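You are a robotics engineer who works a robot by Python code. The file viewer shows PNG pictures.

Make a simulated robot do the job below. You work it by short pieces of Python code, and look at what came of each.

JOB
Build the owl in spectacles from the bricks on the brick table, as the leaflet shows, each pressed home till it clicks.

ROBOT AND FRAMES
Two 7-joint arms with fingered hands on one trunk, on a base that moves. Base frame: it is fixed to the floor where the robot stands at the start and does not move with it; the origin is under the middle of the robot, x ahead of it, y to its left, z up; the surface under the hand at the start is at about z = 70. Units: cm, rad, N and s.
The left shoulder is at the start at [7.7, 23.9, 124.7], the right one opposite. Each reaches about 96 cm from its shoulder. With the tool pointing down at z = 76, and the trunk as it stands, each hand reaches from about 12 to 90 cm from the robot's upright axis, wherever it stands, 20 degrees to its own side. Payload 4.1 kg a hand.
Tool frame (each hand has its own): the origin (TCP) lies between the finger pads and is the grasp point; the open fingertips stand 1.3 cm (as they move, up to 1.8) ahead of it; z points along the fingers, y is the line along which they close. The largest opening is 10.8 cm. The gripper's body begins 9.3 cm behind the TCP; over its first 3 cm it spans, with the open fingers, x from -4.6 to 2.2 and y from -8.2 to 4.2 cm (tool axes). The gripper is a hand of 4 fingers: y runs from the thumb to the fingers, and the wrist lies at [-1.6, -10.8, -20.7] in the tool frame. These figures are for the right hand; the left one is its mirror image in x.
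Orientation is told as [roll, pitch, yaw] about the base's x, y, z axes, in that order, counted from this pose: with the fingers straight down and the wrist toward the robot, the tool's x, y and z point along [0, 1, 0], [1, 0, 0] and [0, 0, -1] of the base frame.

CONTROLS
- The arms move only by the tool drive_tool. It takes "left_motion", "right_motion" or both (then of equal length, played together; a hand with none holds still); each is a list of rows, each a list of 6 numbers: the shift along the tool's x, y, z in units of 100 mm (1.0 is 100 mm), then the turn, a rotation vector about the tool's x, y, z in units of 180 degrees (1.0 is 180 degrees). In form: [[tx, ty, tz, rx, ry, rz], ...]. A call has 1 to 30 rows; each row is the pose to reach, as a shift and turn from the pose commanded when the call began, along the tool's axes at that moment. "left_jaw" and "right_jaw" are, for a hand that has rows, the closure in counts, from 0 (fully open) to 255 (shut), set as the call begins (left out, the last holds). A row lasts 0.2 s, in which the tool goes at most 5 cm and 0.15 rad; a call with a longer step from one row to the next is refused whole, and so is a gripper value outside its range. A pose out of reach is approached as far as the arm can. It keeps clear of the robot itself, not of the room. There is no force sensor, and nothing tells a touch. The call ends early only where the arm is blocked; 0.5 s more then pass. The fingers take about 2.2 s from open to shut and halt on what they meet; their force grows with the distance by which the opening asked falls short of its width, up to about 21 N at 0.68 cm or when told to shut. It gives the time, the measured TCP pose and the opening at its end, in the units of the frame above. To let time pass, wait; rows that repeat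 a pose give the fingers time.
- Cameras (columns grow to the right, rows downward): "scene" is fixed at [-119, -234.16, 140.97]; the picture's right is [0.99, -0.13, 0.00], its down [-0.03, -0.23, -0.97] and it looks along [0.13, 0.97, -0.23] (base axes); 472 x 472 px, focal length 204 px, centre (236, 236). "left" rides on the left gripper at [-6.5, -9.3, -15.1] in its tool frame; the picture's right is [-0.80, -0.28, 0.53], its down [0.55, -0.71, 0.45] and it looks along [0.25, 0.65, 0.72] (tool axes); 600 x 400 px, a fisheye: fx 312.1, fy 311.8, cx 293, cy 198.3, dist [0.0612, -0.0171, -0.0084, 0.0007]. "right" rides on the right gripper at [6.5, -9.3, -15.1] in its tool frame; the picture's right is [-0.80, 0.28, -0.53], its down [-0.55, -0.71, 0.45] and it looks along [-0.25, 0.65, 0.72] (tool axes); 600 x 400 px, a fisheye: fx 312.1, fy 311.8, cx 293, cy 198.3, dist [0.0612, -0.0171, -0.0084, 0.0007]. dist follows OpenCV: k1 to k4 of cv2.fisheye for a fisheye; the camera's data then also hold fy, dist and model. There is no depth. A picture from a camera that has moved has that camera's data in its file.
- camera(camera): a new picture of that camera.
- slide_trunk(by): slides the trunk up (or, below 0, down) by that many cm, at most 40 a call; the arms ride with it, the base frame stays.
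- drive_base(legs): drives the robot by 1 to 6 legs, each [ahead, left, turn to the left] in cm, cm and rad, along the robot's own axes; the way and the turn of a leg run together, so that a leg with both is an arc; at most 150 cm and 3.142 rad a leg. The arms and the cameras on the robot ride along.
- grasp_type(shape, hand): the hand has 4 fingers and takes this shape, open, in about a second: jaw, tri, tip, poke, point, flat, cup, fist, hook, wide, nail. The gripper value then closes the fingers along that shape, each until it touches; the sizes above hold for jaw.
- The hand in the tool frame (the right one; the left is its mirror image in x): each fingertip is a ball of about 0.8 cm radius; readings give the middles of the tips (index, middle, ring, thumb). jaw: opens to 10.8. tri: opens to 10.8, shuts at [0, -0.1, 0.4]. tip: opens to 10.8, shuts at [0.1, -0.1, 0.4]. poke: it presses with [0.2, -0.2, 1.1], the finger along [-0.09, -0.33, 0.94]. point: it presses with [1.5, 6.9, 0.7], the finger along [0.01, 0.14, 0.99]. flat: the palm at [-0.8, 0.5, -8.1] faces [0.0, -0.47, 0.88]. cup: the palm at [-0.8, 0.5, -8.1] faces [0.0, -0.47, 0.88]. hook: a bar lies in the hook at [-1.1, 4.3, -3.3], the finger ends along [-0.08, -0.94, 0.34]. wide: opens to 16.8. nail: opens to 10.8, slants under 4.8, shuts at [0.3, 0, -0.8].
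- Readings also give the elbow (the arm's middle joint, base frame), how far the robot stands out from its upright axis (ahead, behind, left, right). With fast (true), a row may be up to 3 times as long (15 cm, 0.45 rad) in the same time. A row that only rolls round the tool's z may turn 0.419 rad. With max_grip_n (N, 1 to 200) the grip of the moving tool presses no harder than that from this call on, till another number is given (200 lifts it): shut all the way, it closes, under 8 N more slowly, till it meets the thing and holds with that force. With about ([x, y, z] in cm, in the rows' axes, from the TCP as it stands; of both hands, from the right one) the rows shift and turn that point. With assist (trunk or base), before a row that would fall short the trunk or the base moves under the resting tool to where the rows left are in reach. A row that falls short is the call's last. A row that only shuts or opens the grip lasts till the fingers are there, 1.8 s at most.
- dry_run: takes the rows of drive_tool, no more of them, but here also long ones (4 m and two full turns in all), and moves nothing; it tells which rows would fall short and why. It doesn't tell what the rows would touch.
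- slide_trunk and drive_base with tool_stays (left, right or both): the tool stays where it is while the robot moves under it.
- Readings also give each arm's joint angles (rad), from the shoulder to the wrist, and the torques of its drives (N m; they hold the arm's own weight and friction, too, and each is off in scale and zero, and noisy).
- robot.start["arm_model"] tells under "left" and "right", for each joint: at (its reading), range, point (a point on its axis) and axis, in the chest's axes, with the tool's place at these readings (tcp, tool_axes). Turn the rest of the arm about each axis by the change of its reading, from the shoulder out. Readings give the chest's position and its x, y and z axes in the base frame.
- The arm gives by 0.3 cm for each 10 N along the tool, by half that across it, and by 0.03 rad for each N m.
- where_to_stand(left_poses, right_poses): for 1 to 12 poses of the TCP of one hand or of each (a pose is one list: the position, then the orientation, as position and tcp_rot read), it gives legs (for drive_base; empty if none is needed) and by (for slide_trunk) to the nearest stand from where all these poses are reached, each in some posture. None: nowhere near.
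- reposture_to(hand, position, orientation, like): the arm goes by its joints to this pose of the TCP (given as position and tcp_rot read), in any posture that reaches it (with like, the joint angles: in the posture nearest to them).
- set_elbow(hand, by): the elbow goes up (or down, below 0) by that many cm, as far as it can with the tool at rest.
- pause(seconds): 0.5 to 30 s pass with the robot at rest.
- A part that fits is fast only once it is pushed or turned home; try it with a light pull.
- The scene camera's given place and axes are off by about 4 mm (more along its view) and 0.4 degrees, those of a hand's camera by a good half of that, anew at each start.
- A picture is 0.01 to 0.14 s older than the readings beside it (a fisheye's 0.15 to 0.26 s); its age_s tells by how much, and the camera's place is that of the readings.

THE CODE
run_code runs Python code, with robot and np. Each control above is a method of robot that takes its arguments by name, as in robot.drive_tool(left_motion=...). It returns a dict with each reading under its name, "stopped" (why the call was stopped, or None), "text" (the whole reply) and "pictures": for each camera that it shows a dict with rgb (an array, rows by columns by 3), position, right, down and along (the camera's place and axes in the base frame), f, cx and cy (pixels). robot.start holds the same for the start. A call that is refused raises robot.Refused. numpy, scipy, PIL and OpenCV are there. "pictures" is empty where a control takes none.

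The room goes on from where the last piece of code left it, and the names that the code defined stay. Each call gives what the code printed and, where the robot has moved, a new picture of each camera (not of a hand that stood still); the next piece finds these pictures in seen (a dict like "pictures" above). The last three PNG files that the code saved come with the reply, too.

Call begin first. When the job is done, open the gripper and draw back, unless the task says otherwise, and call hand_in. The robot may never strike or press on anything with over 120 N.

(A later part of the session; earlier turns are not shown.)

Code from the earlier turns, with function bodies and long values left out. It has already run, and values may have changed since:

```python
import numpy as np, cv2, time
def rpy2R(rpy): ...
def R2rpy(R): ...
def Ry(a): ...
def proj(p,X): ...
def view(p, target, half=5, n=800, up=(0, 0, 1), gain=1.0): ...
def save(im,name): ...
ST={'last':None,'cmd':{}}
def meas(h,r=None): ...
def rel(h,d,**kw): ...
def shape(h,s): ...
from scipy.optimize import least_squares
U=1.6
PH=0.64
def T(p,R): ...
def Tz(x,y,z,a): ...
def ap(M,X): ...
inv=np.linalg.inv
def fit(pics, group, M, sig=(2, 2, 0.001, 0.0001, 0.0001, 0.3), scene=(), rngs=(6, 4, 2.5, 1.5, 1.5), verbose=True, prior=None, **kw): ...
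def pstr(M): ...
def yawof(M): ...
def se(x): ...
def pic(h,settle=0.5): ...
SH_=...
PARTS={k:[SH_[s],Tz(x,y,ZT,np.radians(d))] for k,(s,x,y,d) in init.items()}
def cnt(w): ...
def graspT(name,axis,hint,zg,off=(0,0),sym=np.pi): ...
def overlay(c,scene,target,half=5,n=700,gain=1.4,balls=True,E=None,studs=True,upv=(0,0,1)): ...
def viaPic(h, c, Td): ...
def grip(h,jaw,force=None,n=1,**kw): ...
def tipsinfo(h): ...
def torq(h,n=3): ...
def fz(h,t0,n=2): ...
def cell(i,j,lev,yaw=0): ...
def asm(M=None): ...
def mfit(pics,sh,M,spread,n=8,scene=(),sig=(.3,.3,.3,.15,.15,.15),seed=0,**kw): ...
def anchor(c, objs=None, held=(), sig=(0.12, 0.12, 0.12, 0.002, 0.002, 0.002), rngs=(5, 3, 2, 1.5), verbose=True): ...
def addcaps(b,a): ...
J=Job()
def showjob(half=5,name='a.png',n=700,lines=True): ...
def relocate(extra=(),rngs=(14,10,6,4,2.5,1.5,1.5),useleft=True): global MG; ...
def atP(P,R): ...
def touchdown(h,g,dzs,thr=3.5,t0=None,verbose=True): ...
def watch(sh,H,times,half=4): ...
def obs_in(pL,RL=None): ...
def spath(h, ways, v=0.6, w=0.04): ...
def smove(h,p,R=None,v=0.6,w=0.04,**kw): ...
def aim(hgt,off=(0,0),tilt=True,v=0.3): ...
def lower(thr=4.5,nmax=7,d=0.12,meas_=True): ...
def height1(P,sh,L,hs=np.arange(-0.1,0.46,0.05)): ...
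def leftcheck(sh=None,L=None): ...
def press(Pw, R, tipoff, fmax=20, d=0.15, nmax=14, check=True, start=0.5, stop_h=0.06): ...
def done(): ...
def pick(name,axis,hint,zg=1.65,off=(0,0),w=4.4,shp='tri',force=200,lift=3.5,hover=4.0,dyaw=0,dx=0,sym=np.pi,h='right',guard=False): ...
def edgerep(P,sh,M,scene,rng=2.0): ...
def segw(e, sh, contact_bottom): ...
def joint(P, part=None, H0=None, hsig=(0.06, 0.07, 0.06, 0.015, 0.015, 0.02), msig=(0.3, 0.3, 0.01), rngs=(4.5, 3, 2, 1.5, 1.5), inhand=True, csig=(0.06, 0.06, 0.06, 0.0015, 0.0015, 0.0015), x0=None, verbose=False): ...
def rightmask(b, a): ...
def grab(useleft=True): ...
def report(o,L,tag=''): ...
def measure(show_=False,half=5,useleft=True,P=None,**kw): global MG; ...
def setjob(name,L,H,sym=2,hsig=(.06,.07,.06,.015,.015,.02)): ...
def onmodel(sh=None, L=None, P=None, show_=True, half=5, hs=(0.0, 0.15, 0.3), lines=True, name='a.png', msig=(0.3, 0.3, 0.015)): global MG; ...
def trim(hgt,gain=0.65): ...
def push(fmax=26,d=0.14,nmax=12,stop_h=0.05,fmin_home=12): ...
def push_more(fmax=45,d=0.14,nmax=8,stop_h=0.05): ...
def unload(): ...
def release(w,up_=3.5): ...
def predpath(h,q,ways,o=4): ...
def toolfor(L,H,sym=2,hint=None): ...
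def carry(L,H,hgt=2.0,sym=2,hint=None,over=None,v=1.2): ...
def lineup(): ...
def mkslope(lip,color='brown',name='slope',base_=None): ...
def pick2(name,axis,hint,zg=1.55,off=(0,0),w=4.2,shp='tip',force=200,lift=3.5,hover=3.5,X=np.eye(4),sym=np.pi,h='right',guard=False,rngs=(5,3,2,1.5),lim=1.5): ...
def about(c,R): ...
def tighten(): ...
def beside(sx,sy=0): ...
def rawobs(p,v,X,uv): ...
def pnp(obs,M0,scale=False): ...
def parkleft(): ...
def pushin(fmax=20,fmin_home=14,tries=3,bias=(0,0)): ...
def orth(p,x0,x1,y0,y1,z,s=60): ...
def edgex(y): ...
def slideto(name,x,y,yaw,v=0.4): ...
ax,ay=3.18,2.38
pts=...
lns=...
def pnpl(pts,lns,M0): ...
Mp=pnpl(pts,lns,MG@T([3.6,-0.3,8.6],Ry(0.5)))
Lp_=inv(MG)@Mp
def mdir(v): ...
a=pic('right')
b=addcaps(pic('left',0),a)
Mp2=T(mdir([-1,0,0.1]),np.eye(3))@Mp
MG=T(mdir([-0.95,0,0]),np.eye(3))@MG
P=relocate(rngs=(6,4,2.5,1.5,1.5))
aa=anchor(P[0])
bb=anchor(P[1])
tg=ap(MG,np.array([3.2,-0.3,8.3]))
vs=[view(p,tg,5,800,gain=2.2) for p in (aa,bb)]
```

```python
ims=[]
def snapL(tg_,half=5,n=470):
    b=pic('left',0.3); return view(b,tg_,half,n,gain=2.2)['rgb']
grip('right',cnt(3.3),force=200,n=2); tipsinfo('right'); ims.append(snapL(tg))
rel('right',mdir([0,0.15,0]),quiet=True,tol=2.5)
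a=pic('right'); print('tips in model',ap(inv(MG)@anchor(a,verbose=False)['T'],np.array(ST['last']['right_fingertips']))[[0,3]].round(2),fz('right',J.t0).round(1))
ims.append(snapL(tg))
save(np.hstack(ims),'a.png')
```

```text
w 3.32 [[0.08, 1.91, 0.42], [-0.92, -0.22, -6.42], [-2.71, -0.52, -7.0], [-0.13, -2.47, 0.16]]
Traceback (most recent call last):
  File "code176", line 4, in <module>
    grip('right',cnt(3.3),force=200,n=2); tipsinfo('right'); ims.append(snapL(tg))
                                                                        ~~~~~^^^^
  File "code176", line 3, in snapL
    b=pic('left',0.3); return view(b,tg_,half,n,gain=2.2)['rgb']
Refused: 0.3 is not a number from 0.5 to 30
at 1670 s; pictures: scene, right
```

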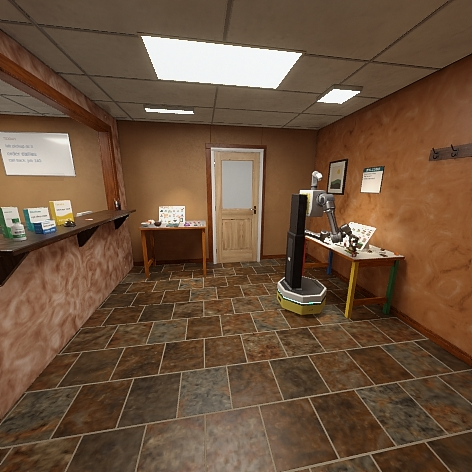

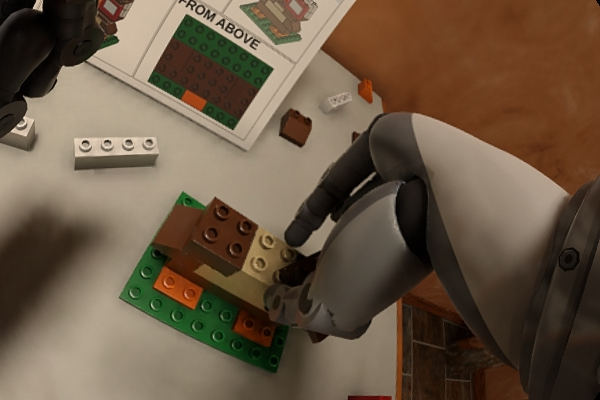

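```python
a=pic('right'); b=addcaps(pic('left',0),a)
vs=[view(p,ap(MG,np.array([3.5,-0.3,6])),8,800,gain=2.2) for p in (a,b)]
save(np.hstack([v['rgb'] for v in vs]),'a.png'); save(b['rgb'],'b.png')
```

```text
at 1671 s; pictures: scene, a.png, b.png
```

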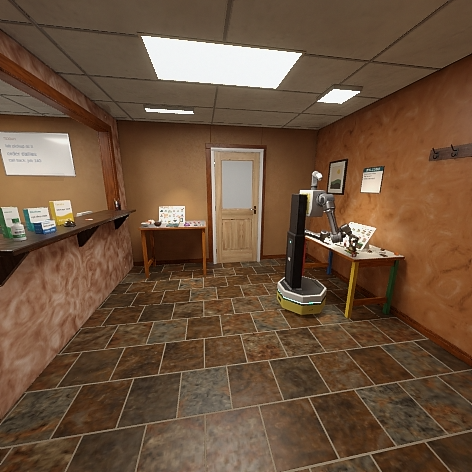

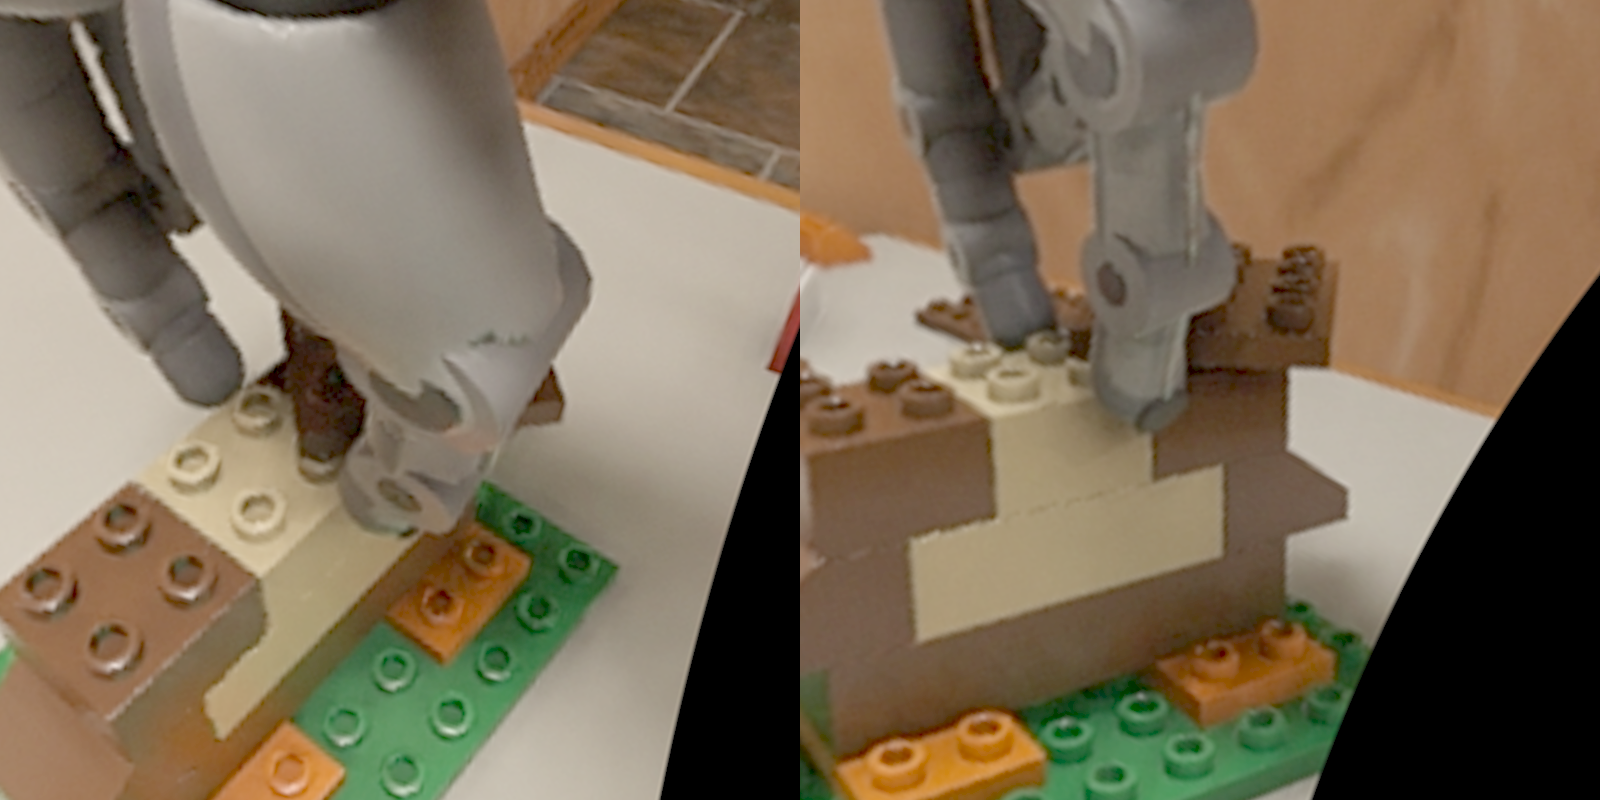

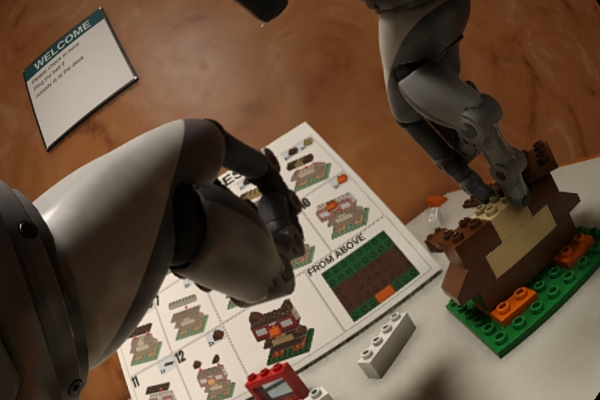

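```python
aa=anchor(a); bb=anchor(b)
tg=ap(MG,np.array([3.8,-0.3,7.8]))
vs=[view(p,tg,4.5,800,gain=2.5) for p in (aa,bb)]
save(np.hstack([v['rgb'] for v in vs]),'a.png')
print('tips in model',ap(inv(MG)@aa['T'],np.array(ST['last']['right_fingertips']))[[0,3]].round(2))
```

```text
anchor right shift at model [-0.088  0.078  0.072] rot [-0.11  0.01 -0.05] n 841 med 0.22
 anchor left shift at model [-0.002  0.008  0.034] rot [-0.02  0.05  0.07] n 1037 med 0.19
tips in model [[ 0.81  2.08  7.49]
 [ 0.82 -2.3   7.69]]
at 1671 s; pictures: a.png
```

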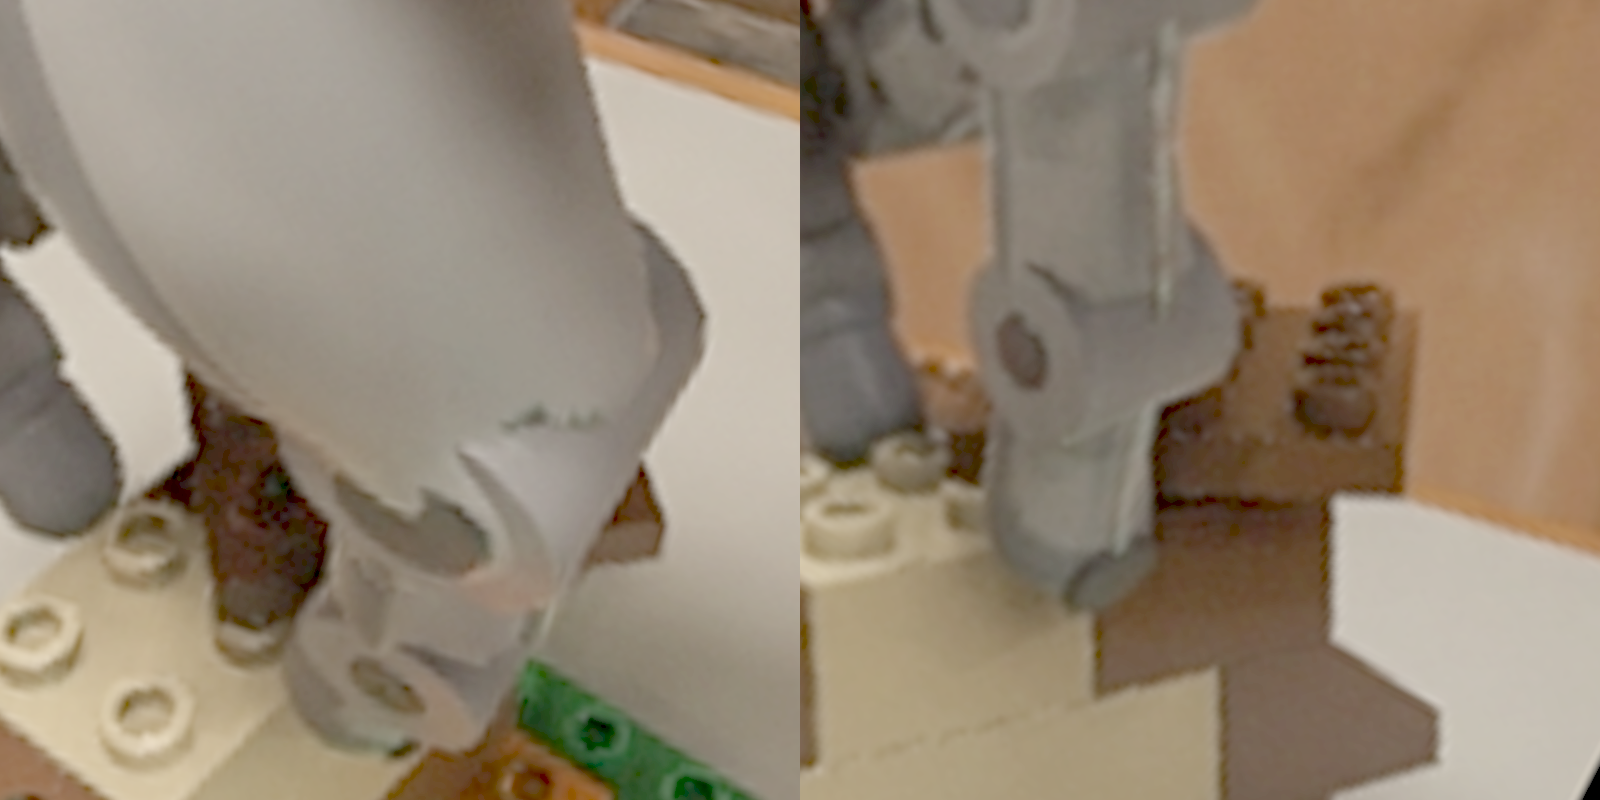

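```python
pts=[(vs[1],(-ax,-ay,0),(603,492)),(vs[1],(-ax,-ay,.64),(605,443)),(vs[1],(ax,-ay,.64),(620,312)),(vs[0],(-ax,-ay,.64),(664,523)),(vs[0],(-ax,-ay,0),(660,553)),(vs[0],(-ax,ay,.64),(216,588))]
lns=[(vs[0],(-ax,ay,.64),(ax,ay,.64),(182,370)),(vs[1],(-ax,ay,0),(-ax,-ay,0),(365,497)),(vs[1],(ax,ay,.64),(ax,-ay,.64),(480,308))]
Mp=pnpl(pts,lns,MG@Tz(4,0.5,7.44,0.8)); Lp_=inv(MG)@Mp; print(pstr(Lp_))
print(ap(Lp_,np.array([[x,y,0] for x in(-ax,ax) for y in(-ay,ay)])).round(2))
save(np.hstack([overlay(p,asm()+[(SH_['p34'],Mp)],tg,5.5,800,gain=2.2,balls=False) for p in (aa,bb)]),'a.png')
```

```text
[ 2.  8.  0. -4.  0. -2.  4. -6.  2.  3. -7.  0.  2.  1. -1.]
[4.282 0.248 7.374 | -1.2 0.6 49.26]
[[ 4.01 -3.71  7.46]
 [ 0.4  -0.61  7.36]
 [ 8.16  1.1   7.39]
 [ 4.55  4.21  7.29]]
at 1671 s; pictures: a.png
```

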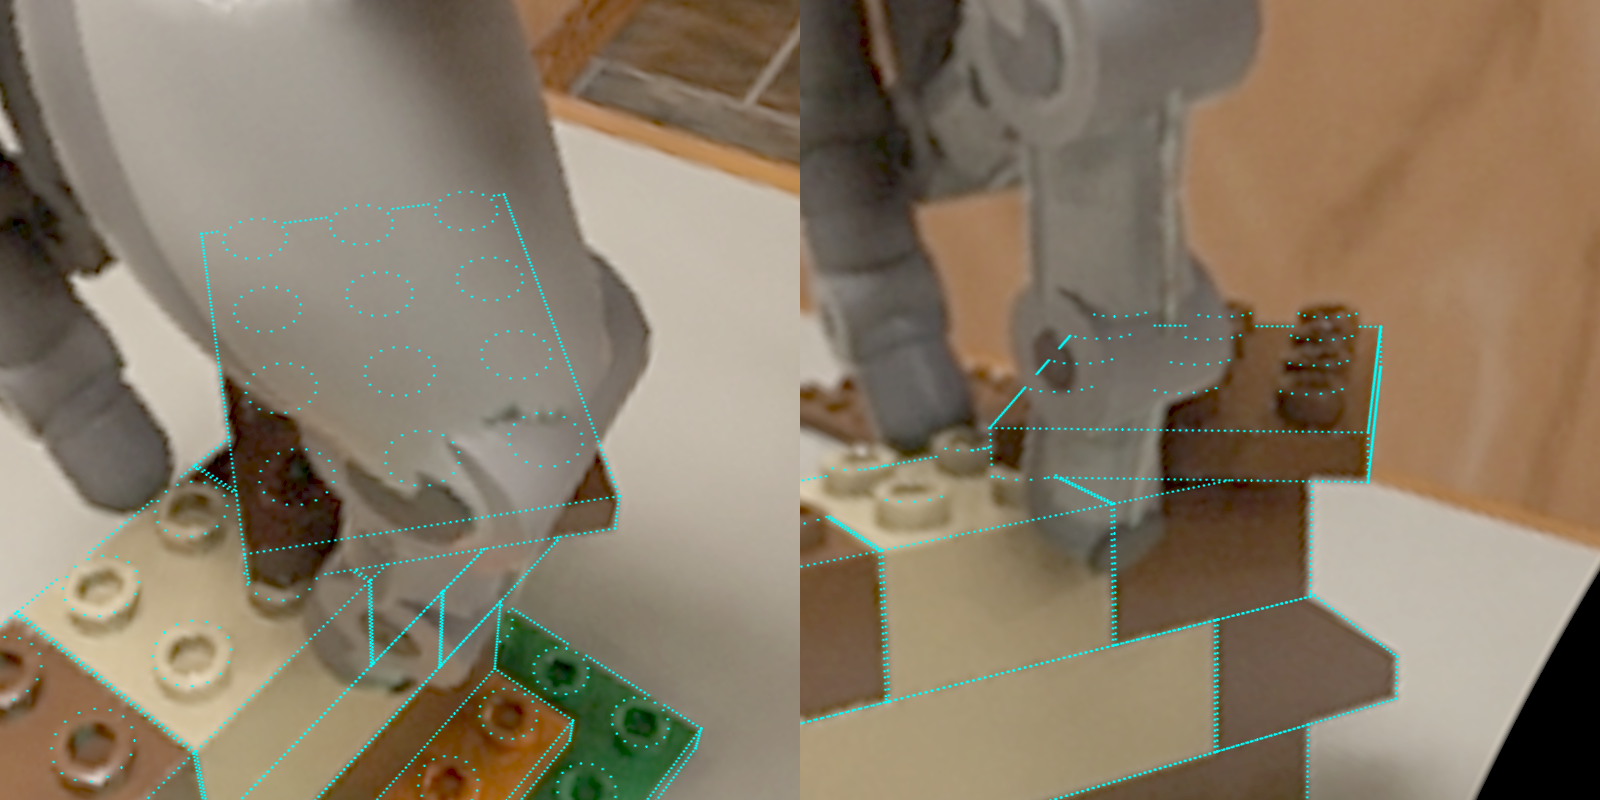

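```python
grip('right',cnt(5.0),n=3); tipsinfo('right')
smove('right',ST['cmd']['right'][0]+mdir([-0.3,0,0])+[0,0,3.5],v=0.6)
Lp_=Tz(Lp_[0,3],Lp_[1,3],7.40,yawof(Lp_)); PARTS['pA'][1]=MG@Lp_
shape('right','tri'); grip('right',cnt(6.0),force=200,n=2)
gd=lambda: graspT('pA','y',0.73,0.8,off=(0.8,0))@T([0,0.25,0],np.eye(3))
g=gd(); print(pstr(g),R2rpy(g[:3,:3]))
smove('right',g[:3,3]+[0,0,2.6],g[:3,:3],v=0.8,w=0.06)
a=pic('right'); b=addcaps(pic('left',0),a); aa=anchor(a,held=[tuple(PARTS['pA'])]); bb=anchor(b,held=[tuple(PARTS['pA'])])
M=fit([aa,bb],SH_['p34'],PARTS['pA'][1],sig=(.3,.3,.05,.01,.01,.05),scene=asm(),rngs=(3,2,1.5,1.5)); print(pstr(inv(MG)@M))
save(np.hstack([overlay(p,asm()+[(SH_['p34'],M)],tg,6,700,gain=2.0) for p in (aa,bb)]),'a.png')
```

```text
w 4.94 [[0.07, 3.25, 0.51], [-0.89, -0.37, -5.1], [-2.77, -0.8, -5.96], [-0.28, -3.32, 0.23]]
[39.764 -38.635 78.198 | 180.0 0.0 132.52] [0.        0.        0.7420351]
 anchor right shift at model [-0.01  -0.121  0.077] rot [-0.02 -0.03 -0.02] n 885 med 0.21
 anchor left shift at model [ 0.015  0.055 -0.03 ] rot [0.01 0.05 0.09] n 1134 med 0.20
fit [38.991 -38.151 77.458 | 0.3 0.3 -47.22] n 427 med 0.24 sd [0.007 0.006 0.009 0.004 0.003 0.002]
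[4.224 0.193 7.460 | 0.3 0.3 49.52]
at 1681 s; pictures: scene, right, a.png
```

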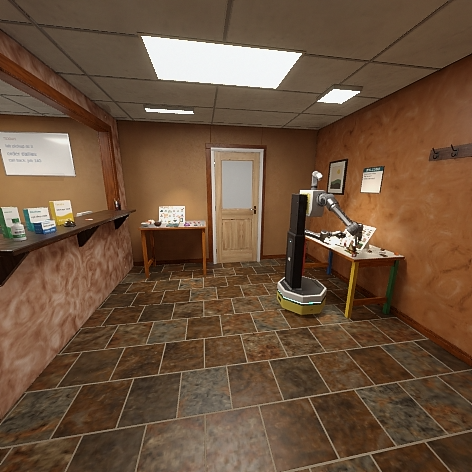

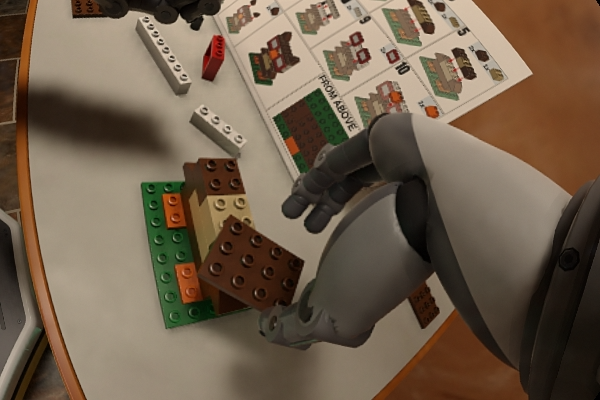

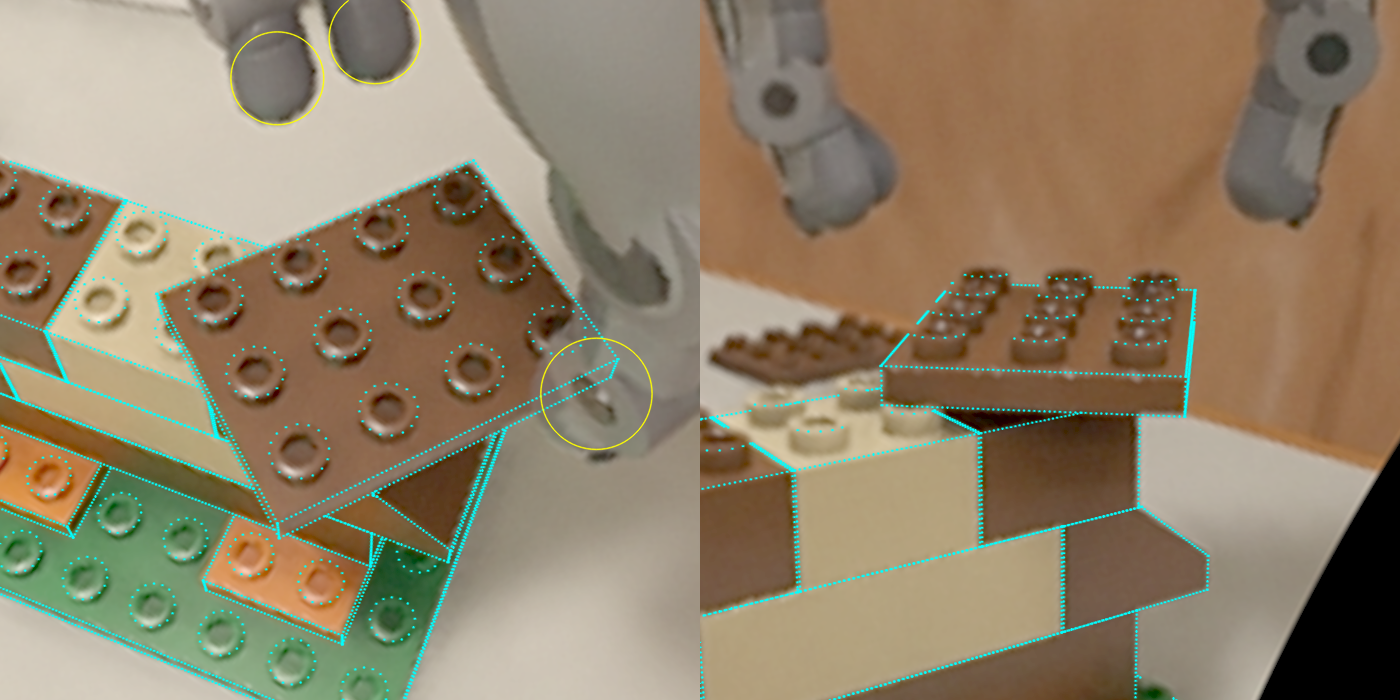

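```python
Lp_=inv(MG)@M; PARTS['pA'][1]=MG@Tz(Lp_[0,3],Lp_[1,3],7.44,yawof(Lp_))
grip('right',cnt(6.7),force=200,n=2)
g0=graspT('pA','y',0.73,0.8,off=(0.75,0)); g=viaPic('right',aa,g0)
smove('right',g[:3,3],g[:3,:3],v=0.4)
a=anchor(pic('right'),held=[tuple(PARTS['pA'])]); print(pstr(inv(g0)@a['T']))
g=viaPic('right',a,g0@T([0,0.2,0],np.eye(3))); smove('right',g[:3,3],g[:3,:3],v=0.2)
a=anchor(pic('right'),held=[tuple(PARTS['pA'])]); print(pstr(inv(g0)@a['T'])); b=anchor(addcaps(pic('left',0),a),verbose=False); tipsinfo('right')
save(np.hstack([overlay(p,[tuple(PARTS['pA'])],tg,6,700,gain=2.0) for p in (a,b)]),'a.png')
```

```text
anchor right shift at model [-0.031 -0.11   0.157] rot [-0.03 -0.06 -0.04] n 964 med 0.22
[0.074 0.045 -0.042 | 0.1 -0.1 0.22]
 anchor right shift at model [-0.04  -0.036  0.049] rot [-0.04 -0.04 -0.06] n 968 med 0.22
[-0.040 0.114 0.044 | -0.0 -0.0 -0.32]
w 6.75 [[0.85, 4.03, 0.57], [-0.92, 4.05, 0.4], [-2.77, -0.8, -5.96], [-0.41, -4.11, 0.31]]
at 1685 s; pictures: scene, right, a.png
```

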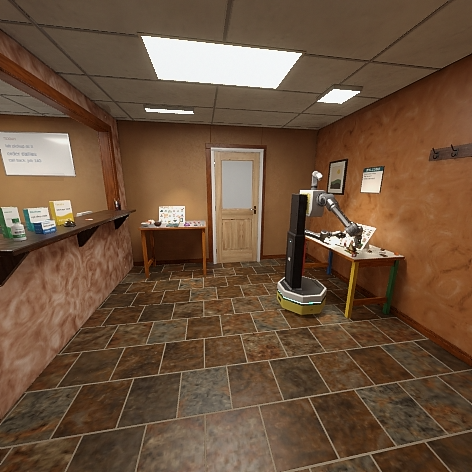

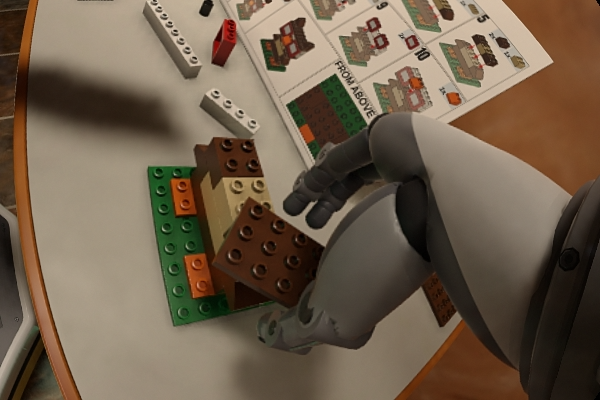

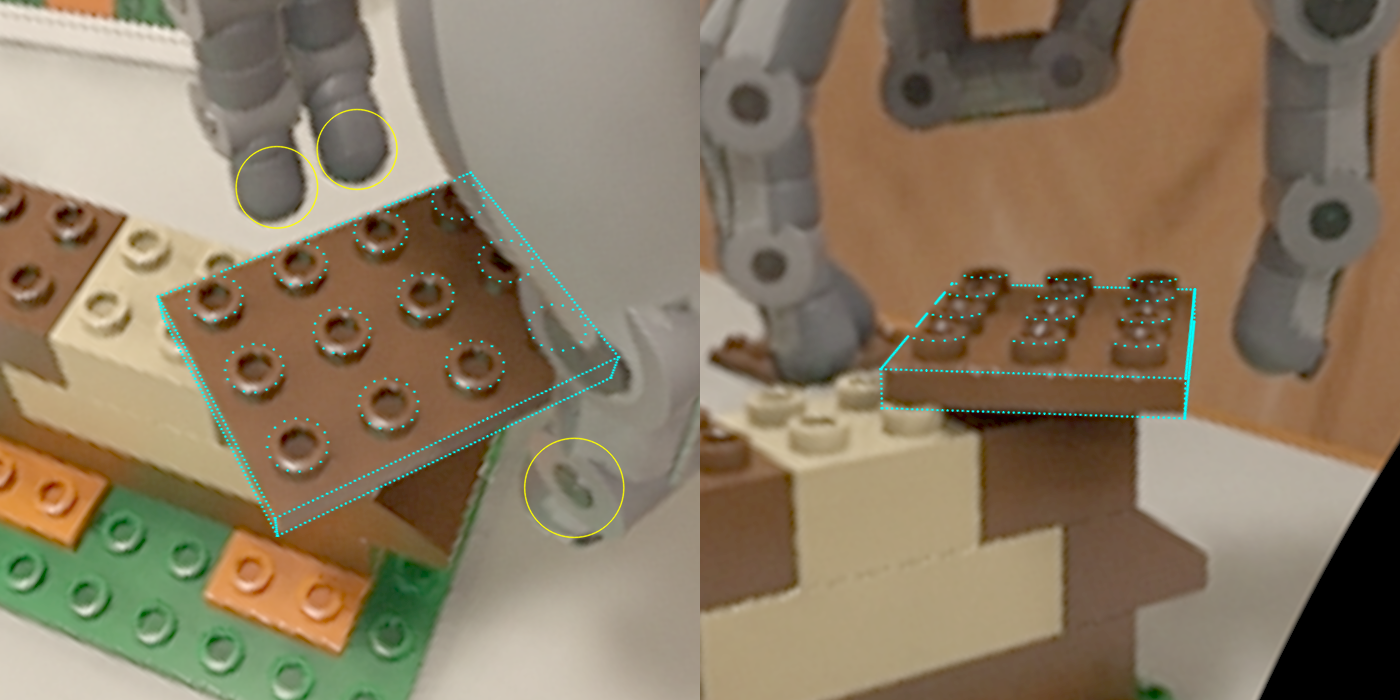

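```python
H=inv(a['T'])@PARTS['pA'][1]; H[1,3]=-0.05
grip('right',255,force=5,n=4); tipsinfo('right')
smove('right',ST['cmd']['right'][0]+[0,0,0.7],v=0.2); tipsinfo('right')
a=pic('right'); b=addcaps(pic('left',0),a); aa=anchor(a,held=[(SH_['p34'],a['T']@H)]); bb=anchor(b,held=[(SH_['p34'],a['T']@H)])
M=mfit([aa,bb],SH_['p34'],aa['T']@H,(.1,.15,.1,.03,.03,.03),n=6,scene=asm()); H=inv(aa['T'])@M; print(pstr(H))
save(np.hstack([overlay(p,[(SH_['p34'],M)],tg,6,700,gain=2.0,balls=False) for p in (aa,bb)]),'a.png')
```

```text
w 4.45 [[0.89, 2.82, 0.42], [-0.87, 2.75, 0.43], [-2.73, -0.72, -6.69], [-0.25, -3.31, 0.29]]
w 4.36 [[0.89, 2.82, 0.42], [-0.87, 2.75, 0.43], [-2.67, -0.57, -6.88], [-0.25, -3.31, 0.29]]
 anchor right shift at model [-0.033 -0.017  0.047] rot [-0.01 -0.05 -0.04] n 1005 med 0.22
 anchor left shift at model [ 0.014  0.043 -0.03 ] rot [0.01 0.07 0.09] n 1150 med 0.20
fit [39.080 -38.105 78.109 | -0.7 -0.5 -45.93] n 286 med 0.15 sd [0.008 0.007 0.01  0.004 0.004 0.003]
[0.845 -0.038 0.742 | 179.4 0.5 179.00]
at 1689 s; pictures: scene, right, a.png
```

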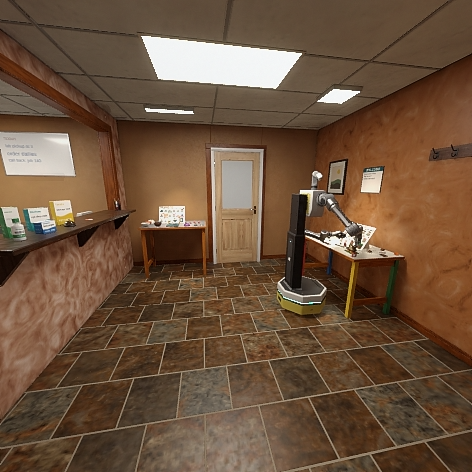

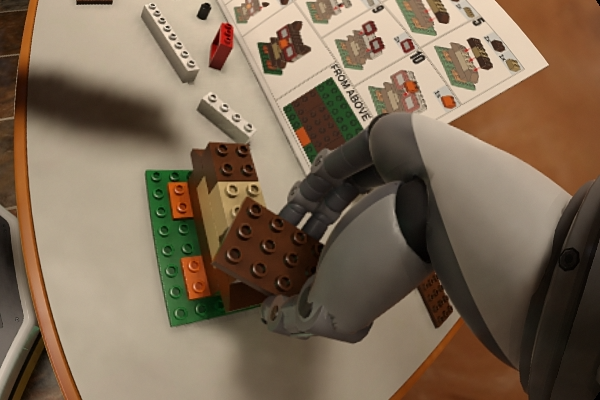

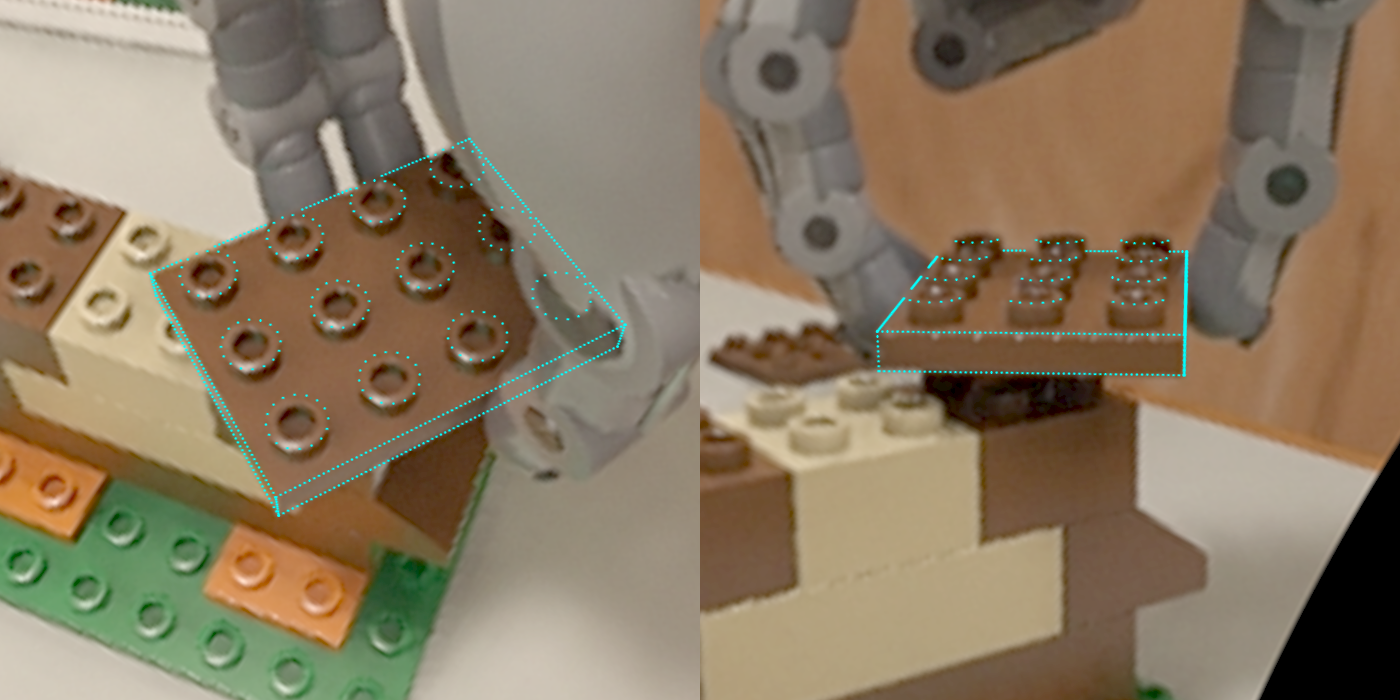

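```python
L=cell(5.5,2,11)
carry(L,H,hgt=1.1,sym=2,over=1.3,v=0.5)
setjob('pA',L,H,sym=2,hsig=(0.05,0.05,0.05,0.012,0.015,0.015))
measure(); aim(0.7); measure(); trim(0.56); measure()
for i in range(3):
    if np.abs(J.err[:2]).max()>0.06: trim(0.52,gain=0.8); measure()
showjob(5)
```

```text
right [ 38.   -37.89  78.97] [ 0.012  0.457 -0.731  2.053 -0.197 -1.358  1.   ]
   off [ 0.02 -0.06  1.28] rot [ 0.2 -0.3  0. ] | dH [ 0.01 -0.   -0.01] [-0.1 -0.1  0.1] | dG [ 0.02 -0.02] -0.1 | zmax 0.6 n 233
   off [-0.07  0.02  0.64] rot [0.1 0.5 0.1] | dH [ 0.02 -0.01 -0.02] [-0.2  0.1 -0. ] | dG [-0.01  0.  ] -0.0 | zmax 1.5 n 235
   off [ 0.   -0.02  0.57] rot [ 0.2 -0.1  0.1] | dH [ 0.01 -0.   -0.01] [-0.3  0.  -0. ] | dG [-0.   -0.04] -0.0 | zmax 0.4 n 236
at 1698 s; pictures: scene, right, a.png
```

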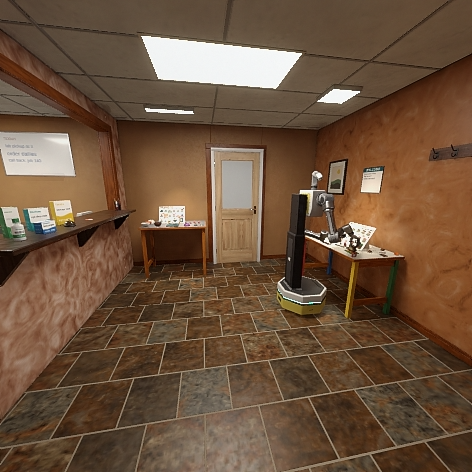

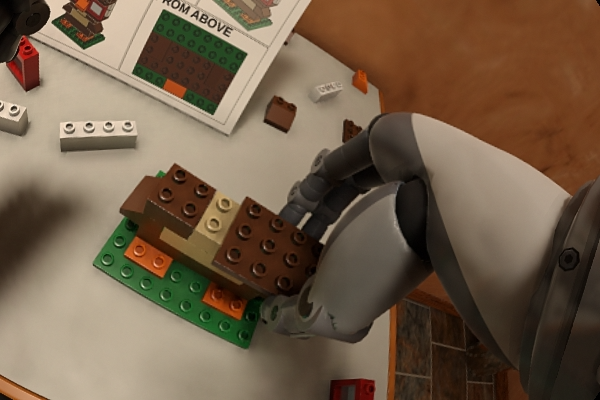

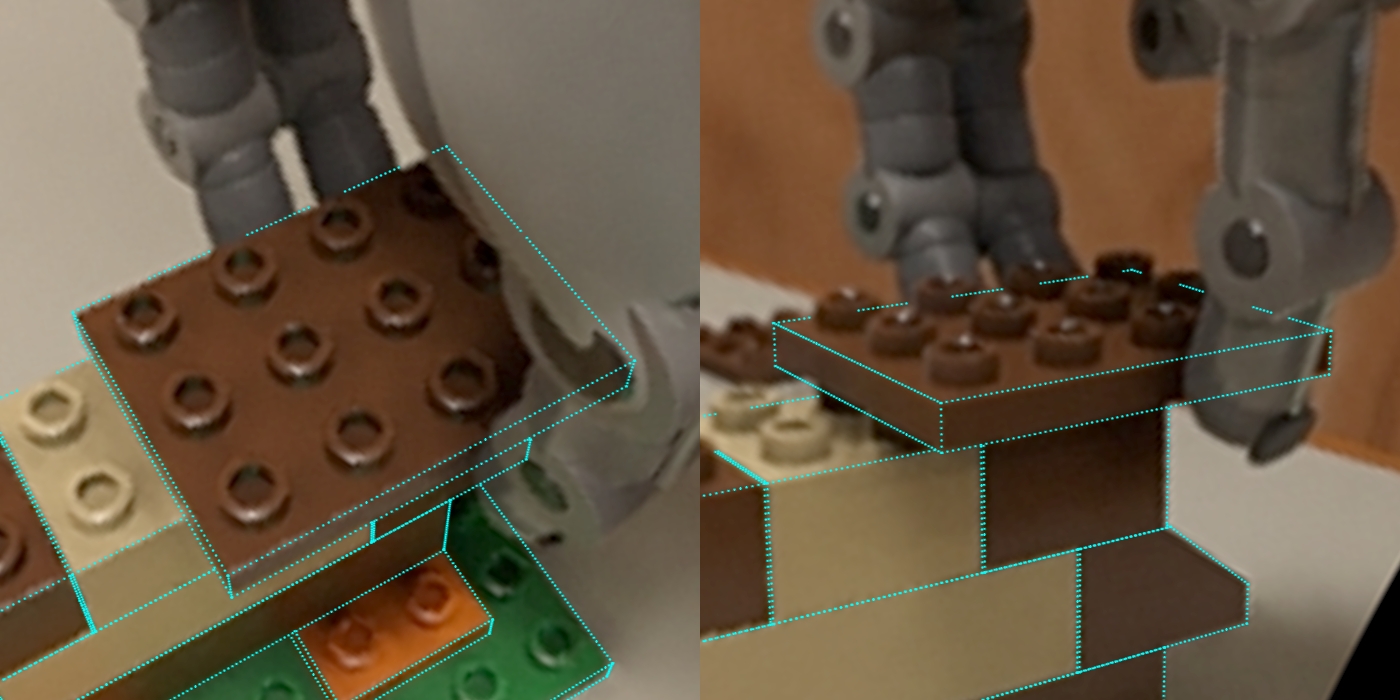

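```python
def setdown(thr=2.2,hmin=0.37,nmax=5,d=0.1):
    J.t0=torq('right',3)
    for i in range(nmax):
        rel('right',[0,0,-d],quiet=True,tol=2.5); F=fz('right',J.t0,2); print('F',F.round(1),end=''); measure(rngs=(3.5,2,1.5)); J.F=F
        if F[2]>thr or J.err[2]<hmin: break
setdown()
if np.abs(J.err[:2]).max()<0.1:
    grip('right',cnt(6.0),force=200,n=3); smove('right',ST['cmd']['right'][0]+[0,0,2.5],v=0.6)
    onmodel(half=5)
else: showjob(5)
```

```text
F [-0.1 -0.   0.1]   off [ 0.03 -0.04  0.49] rot [ 0.1 -0.2  0.1] | dH [ 0.02 -0.   -0.  ] [-0.2 -0.1 -0. ] | dG [-0.    0.03] -0.0 | zmax 0.4 n 239
F [-0.1  0.1  0.2]   off [ 0.04 -0.04  0.39] rot [ 0.  -0.1 -0. ] | dH [ 0.02 -0.   -0.03] [-0.1  0.1  0.1] | dG [0.   0.01] 0.0 | zmax 1.7 n 205
F [-0.3  0.2  2.2]   off [-0.01  0.04  0.29] rot [-0.   0.3  0.2] | dH [ 0.03  0.03 -0.04] [0.  0.4 0.3] | dG [-0.06 -0.03] -0.3 | zmax 0.8 n 182
  seat off [-0.01  0.    0.35] rot [0.5 1.  0. ] | dH [-0.01  0.    0.05] [0.5 1.  0. ] | dG [ 0.03 -0.03] -0.0 | zmax 1.3 n 300
   corner heights [0.38 0.42 0.27 0.32] [1361, 1367, 1368]
at 1709 s; pictures: scene, right, a.png
```

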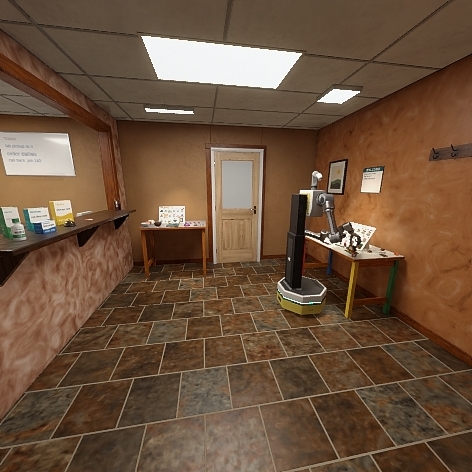

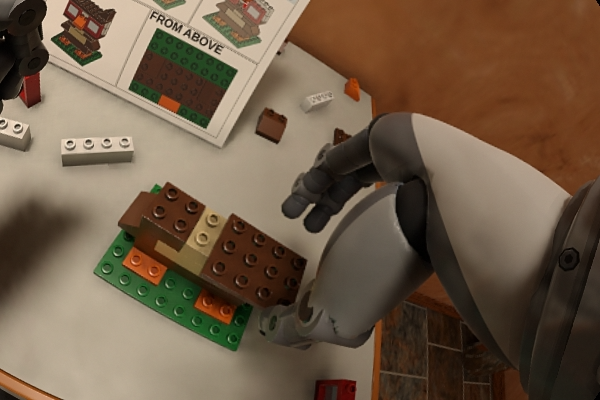

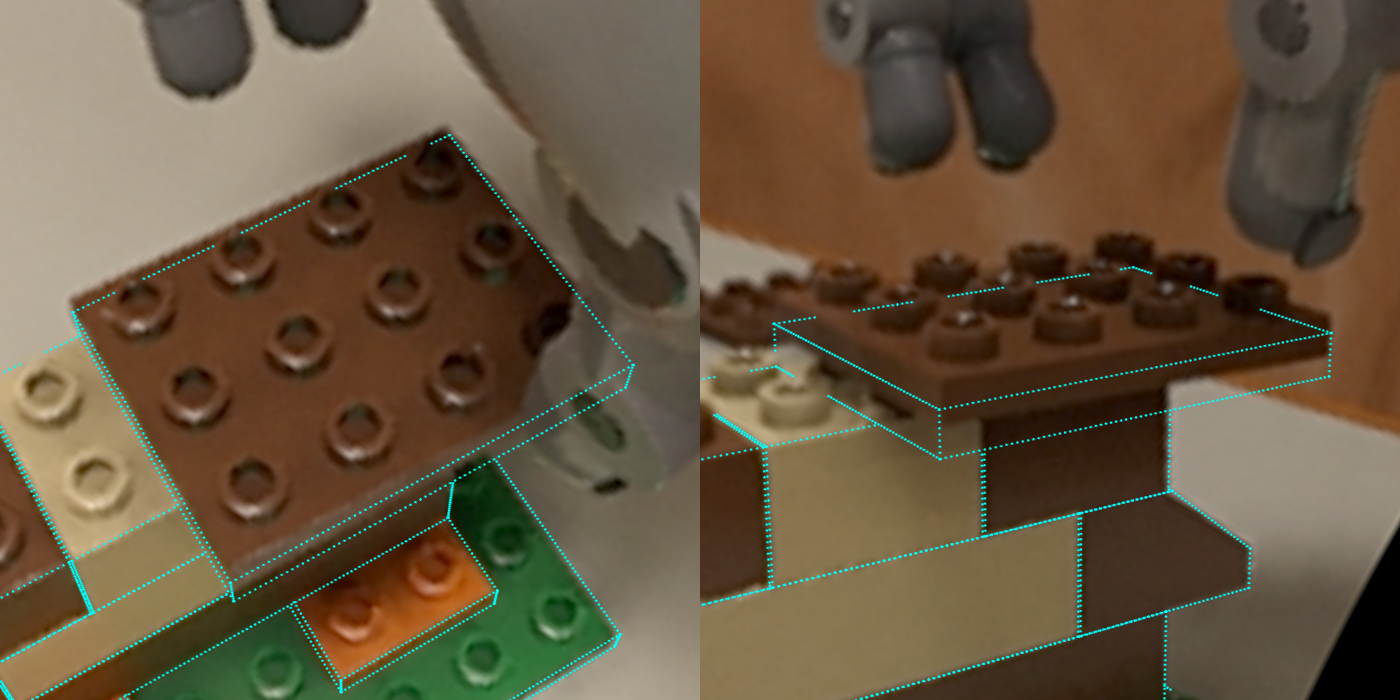

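```python
def press2(Xm,Ym,Ztop,fmax=28,idx=(0,1),R=None,sink=0.3,nmax=16,d=0.15,back=0.11,hov=1.0,every=99):
    # Ztop: height of the stud tops in the model frame; the balls sink in between the studs
    R=rpy2R([0,0,yawof(MG)+np.pi/2]) if R is None else R
    tp=np.array(ST['last']['right_fingertips'])[list(idx)].mean(0)
    Td=lambda: T(ap(MG,np.array([Xm,Ym,Ztop+0.8-sink]))-R@tp,R)
    g=Td(); smove('right',g[:3,3]+[0,0,hov],R,v=0.6,w=0.05)
    a=anchor(pic('right'),held=[(J.sh,MG@J.L)],verbose=False); g=viaPic('right',a,Td())
    smove('right',g[:3,3]+[0,0,0.45],g[:3,:3],v=0.3)
    a=anchor(pic('right'),held=[(J.sh,MG@J.L)],verbose=False); print('tips',ap(inv(MG)@a['T'],np.array(ST['last']['right_fingertips']))[list(idx)].round(2).tolist())
    J.t0=torq('right',3); F=np.zeros(3); out=[]
    for i in range(nmax):
        dv=np.array([0,0,-d])+(R[:,1]*[1,1,0]*(-back*d) if F[2]>2 else 0)
        rel('right',dv,quiet=True,tol=3); F=fz('right',J.t0,1); out.append('%.2f/%.0f(%.0f,%.0f)'%(meas('right')[0][2],F[2],F[0],F[1]))
        if F[2]>fmax: break
    print(' '.join(out)); J.F=F
def liftoff(up_=2.5):
    unload(); smove('right',ST['cmd']['right'][0]+[0,0,up_],v=0.6)
tipsinfo('right')
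press2((5-3.5)*U,0.0,11*PH+0.64+0.34+0.4,fmax=12)
a=pic('right'); b=addcaps(pic('left',0),a); tipsinfo('right')
save(np.hstack([overlay(p,[(J.sh,MG@J.L)],(MG@J.L)[:3,3],5,700,gain=1.8,balls=False,studs=False) for p in (a,b)]),'a.png')
```

```text
w 5.98 [[0.99, 3.79, 0.48], [-0.92, 3.79, 0.55], [-2.68, -0.83, -5.96], [-0.33, -3.79, 0.31]]
tips [[1.38, -0.04, 9.36], [3.29, -0.05, 9.29]]
79.58/-0(0,0) 79.40/1(-0,0) 79.33/3(-1,0) 79.28/6(-1,1) 79.18/9(-3,-1) 79.29/13(-3,-1)
w 5.93 [[0.9, 3.77, 0.48], [-0.89, 3.79, 0.36], [-2.68, -0.83, -5.96], [-0.33, -3.79, 0.31]]
at 1721 s; pictures: scene, right, a.png
```

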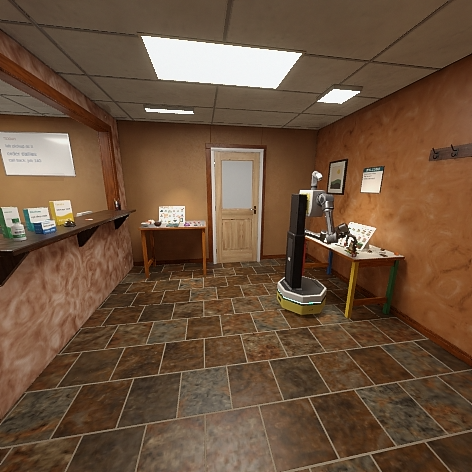

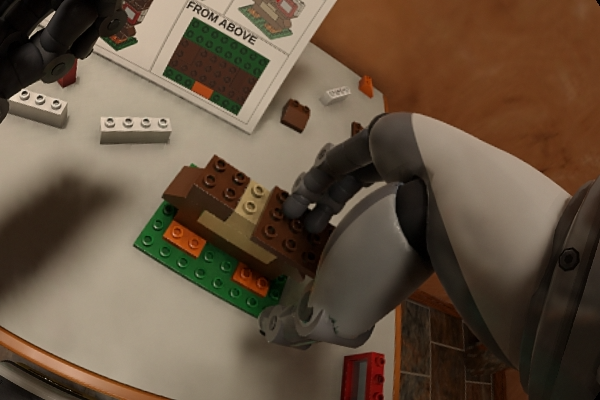

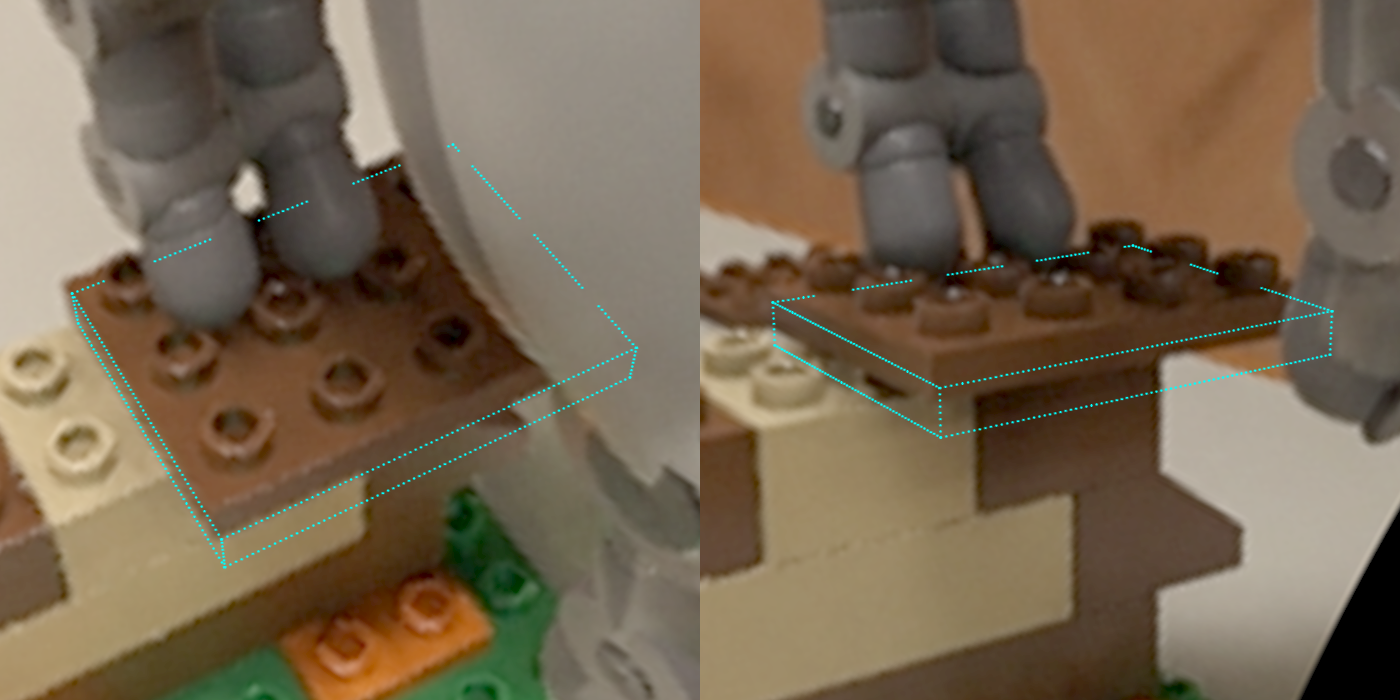

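```python
def press_on(fmax,nmax=10,d=0.15,back=0.11):
    R=ST['cmd']['right'][1]; out=[]
    for i in range(nmax):
        rel('right',np.array([0,0,-d])+R[:,1]*[1,1,0]*(-back*d),quiet=True,tol=3); F=fz('right',J.t0,1); tp=ST['last']['right_fingertips']
        out.append('%.2f/%.0f(%.0f,%.0f)[%.2f %.2f]'%(meas('right')[0][2],F[2],F[0],F[1],tp[0][1],tp[0][2]))
        if F[2]>fmax: break
    print(' '.join(out)); J.F=F
press_on(31)
liftoff()
onmodel(half=5)
```

```text
79.29/17(-5,-1)[3.74 0.56] 79.10/16(-5,-0)[3.88 0.41] 79.01/21(-6,-1)[3.83 0.47] 78.93/23(-5,0)[3.82 0.36] 78.89/27(-6,-1)[3.84 0.49] 78.73/30(-6,1)[3.76 0.43] 78.71/35(-8,-1)[3.76 0.43]
unloaded [0.8 0.4 0.6]
  seat off [-0.01  0.    0.01] rot [ 0.3 -0.1  0. ] | dH [-0.01  0.    0.01] [ 0.3 -0.1  0. ] | dG [0.06 0.04] 0.2 | zmax 0.8 n 324
   corner heights [-0.01  0.02  0.    0.03] [1379, 1379, 1377]
at 1735 s; pictures: scene, right, a.png
```

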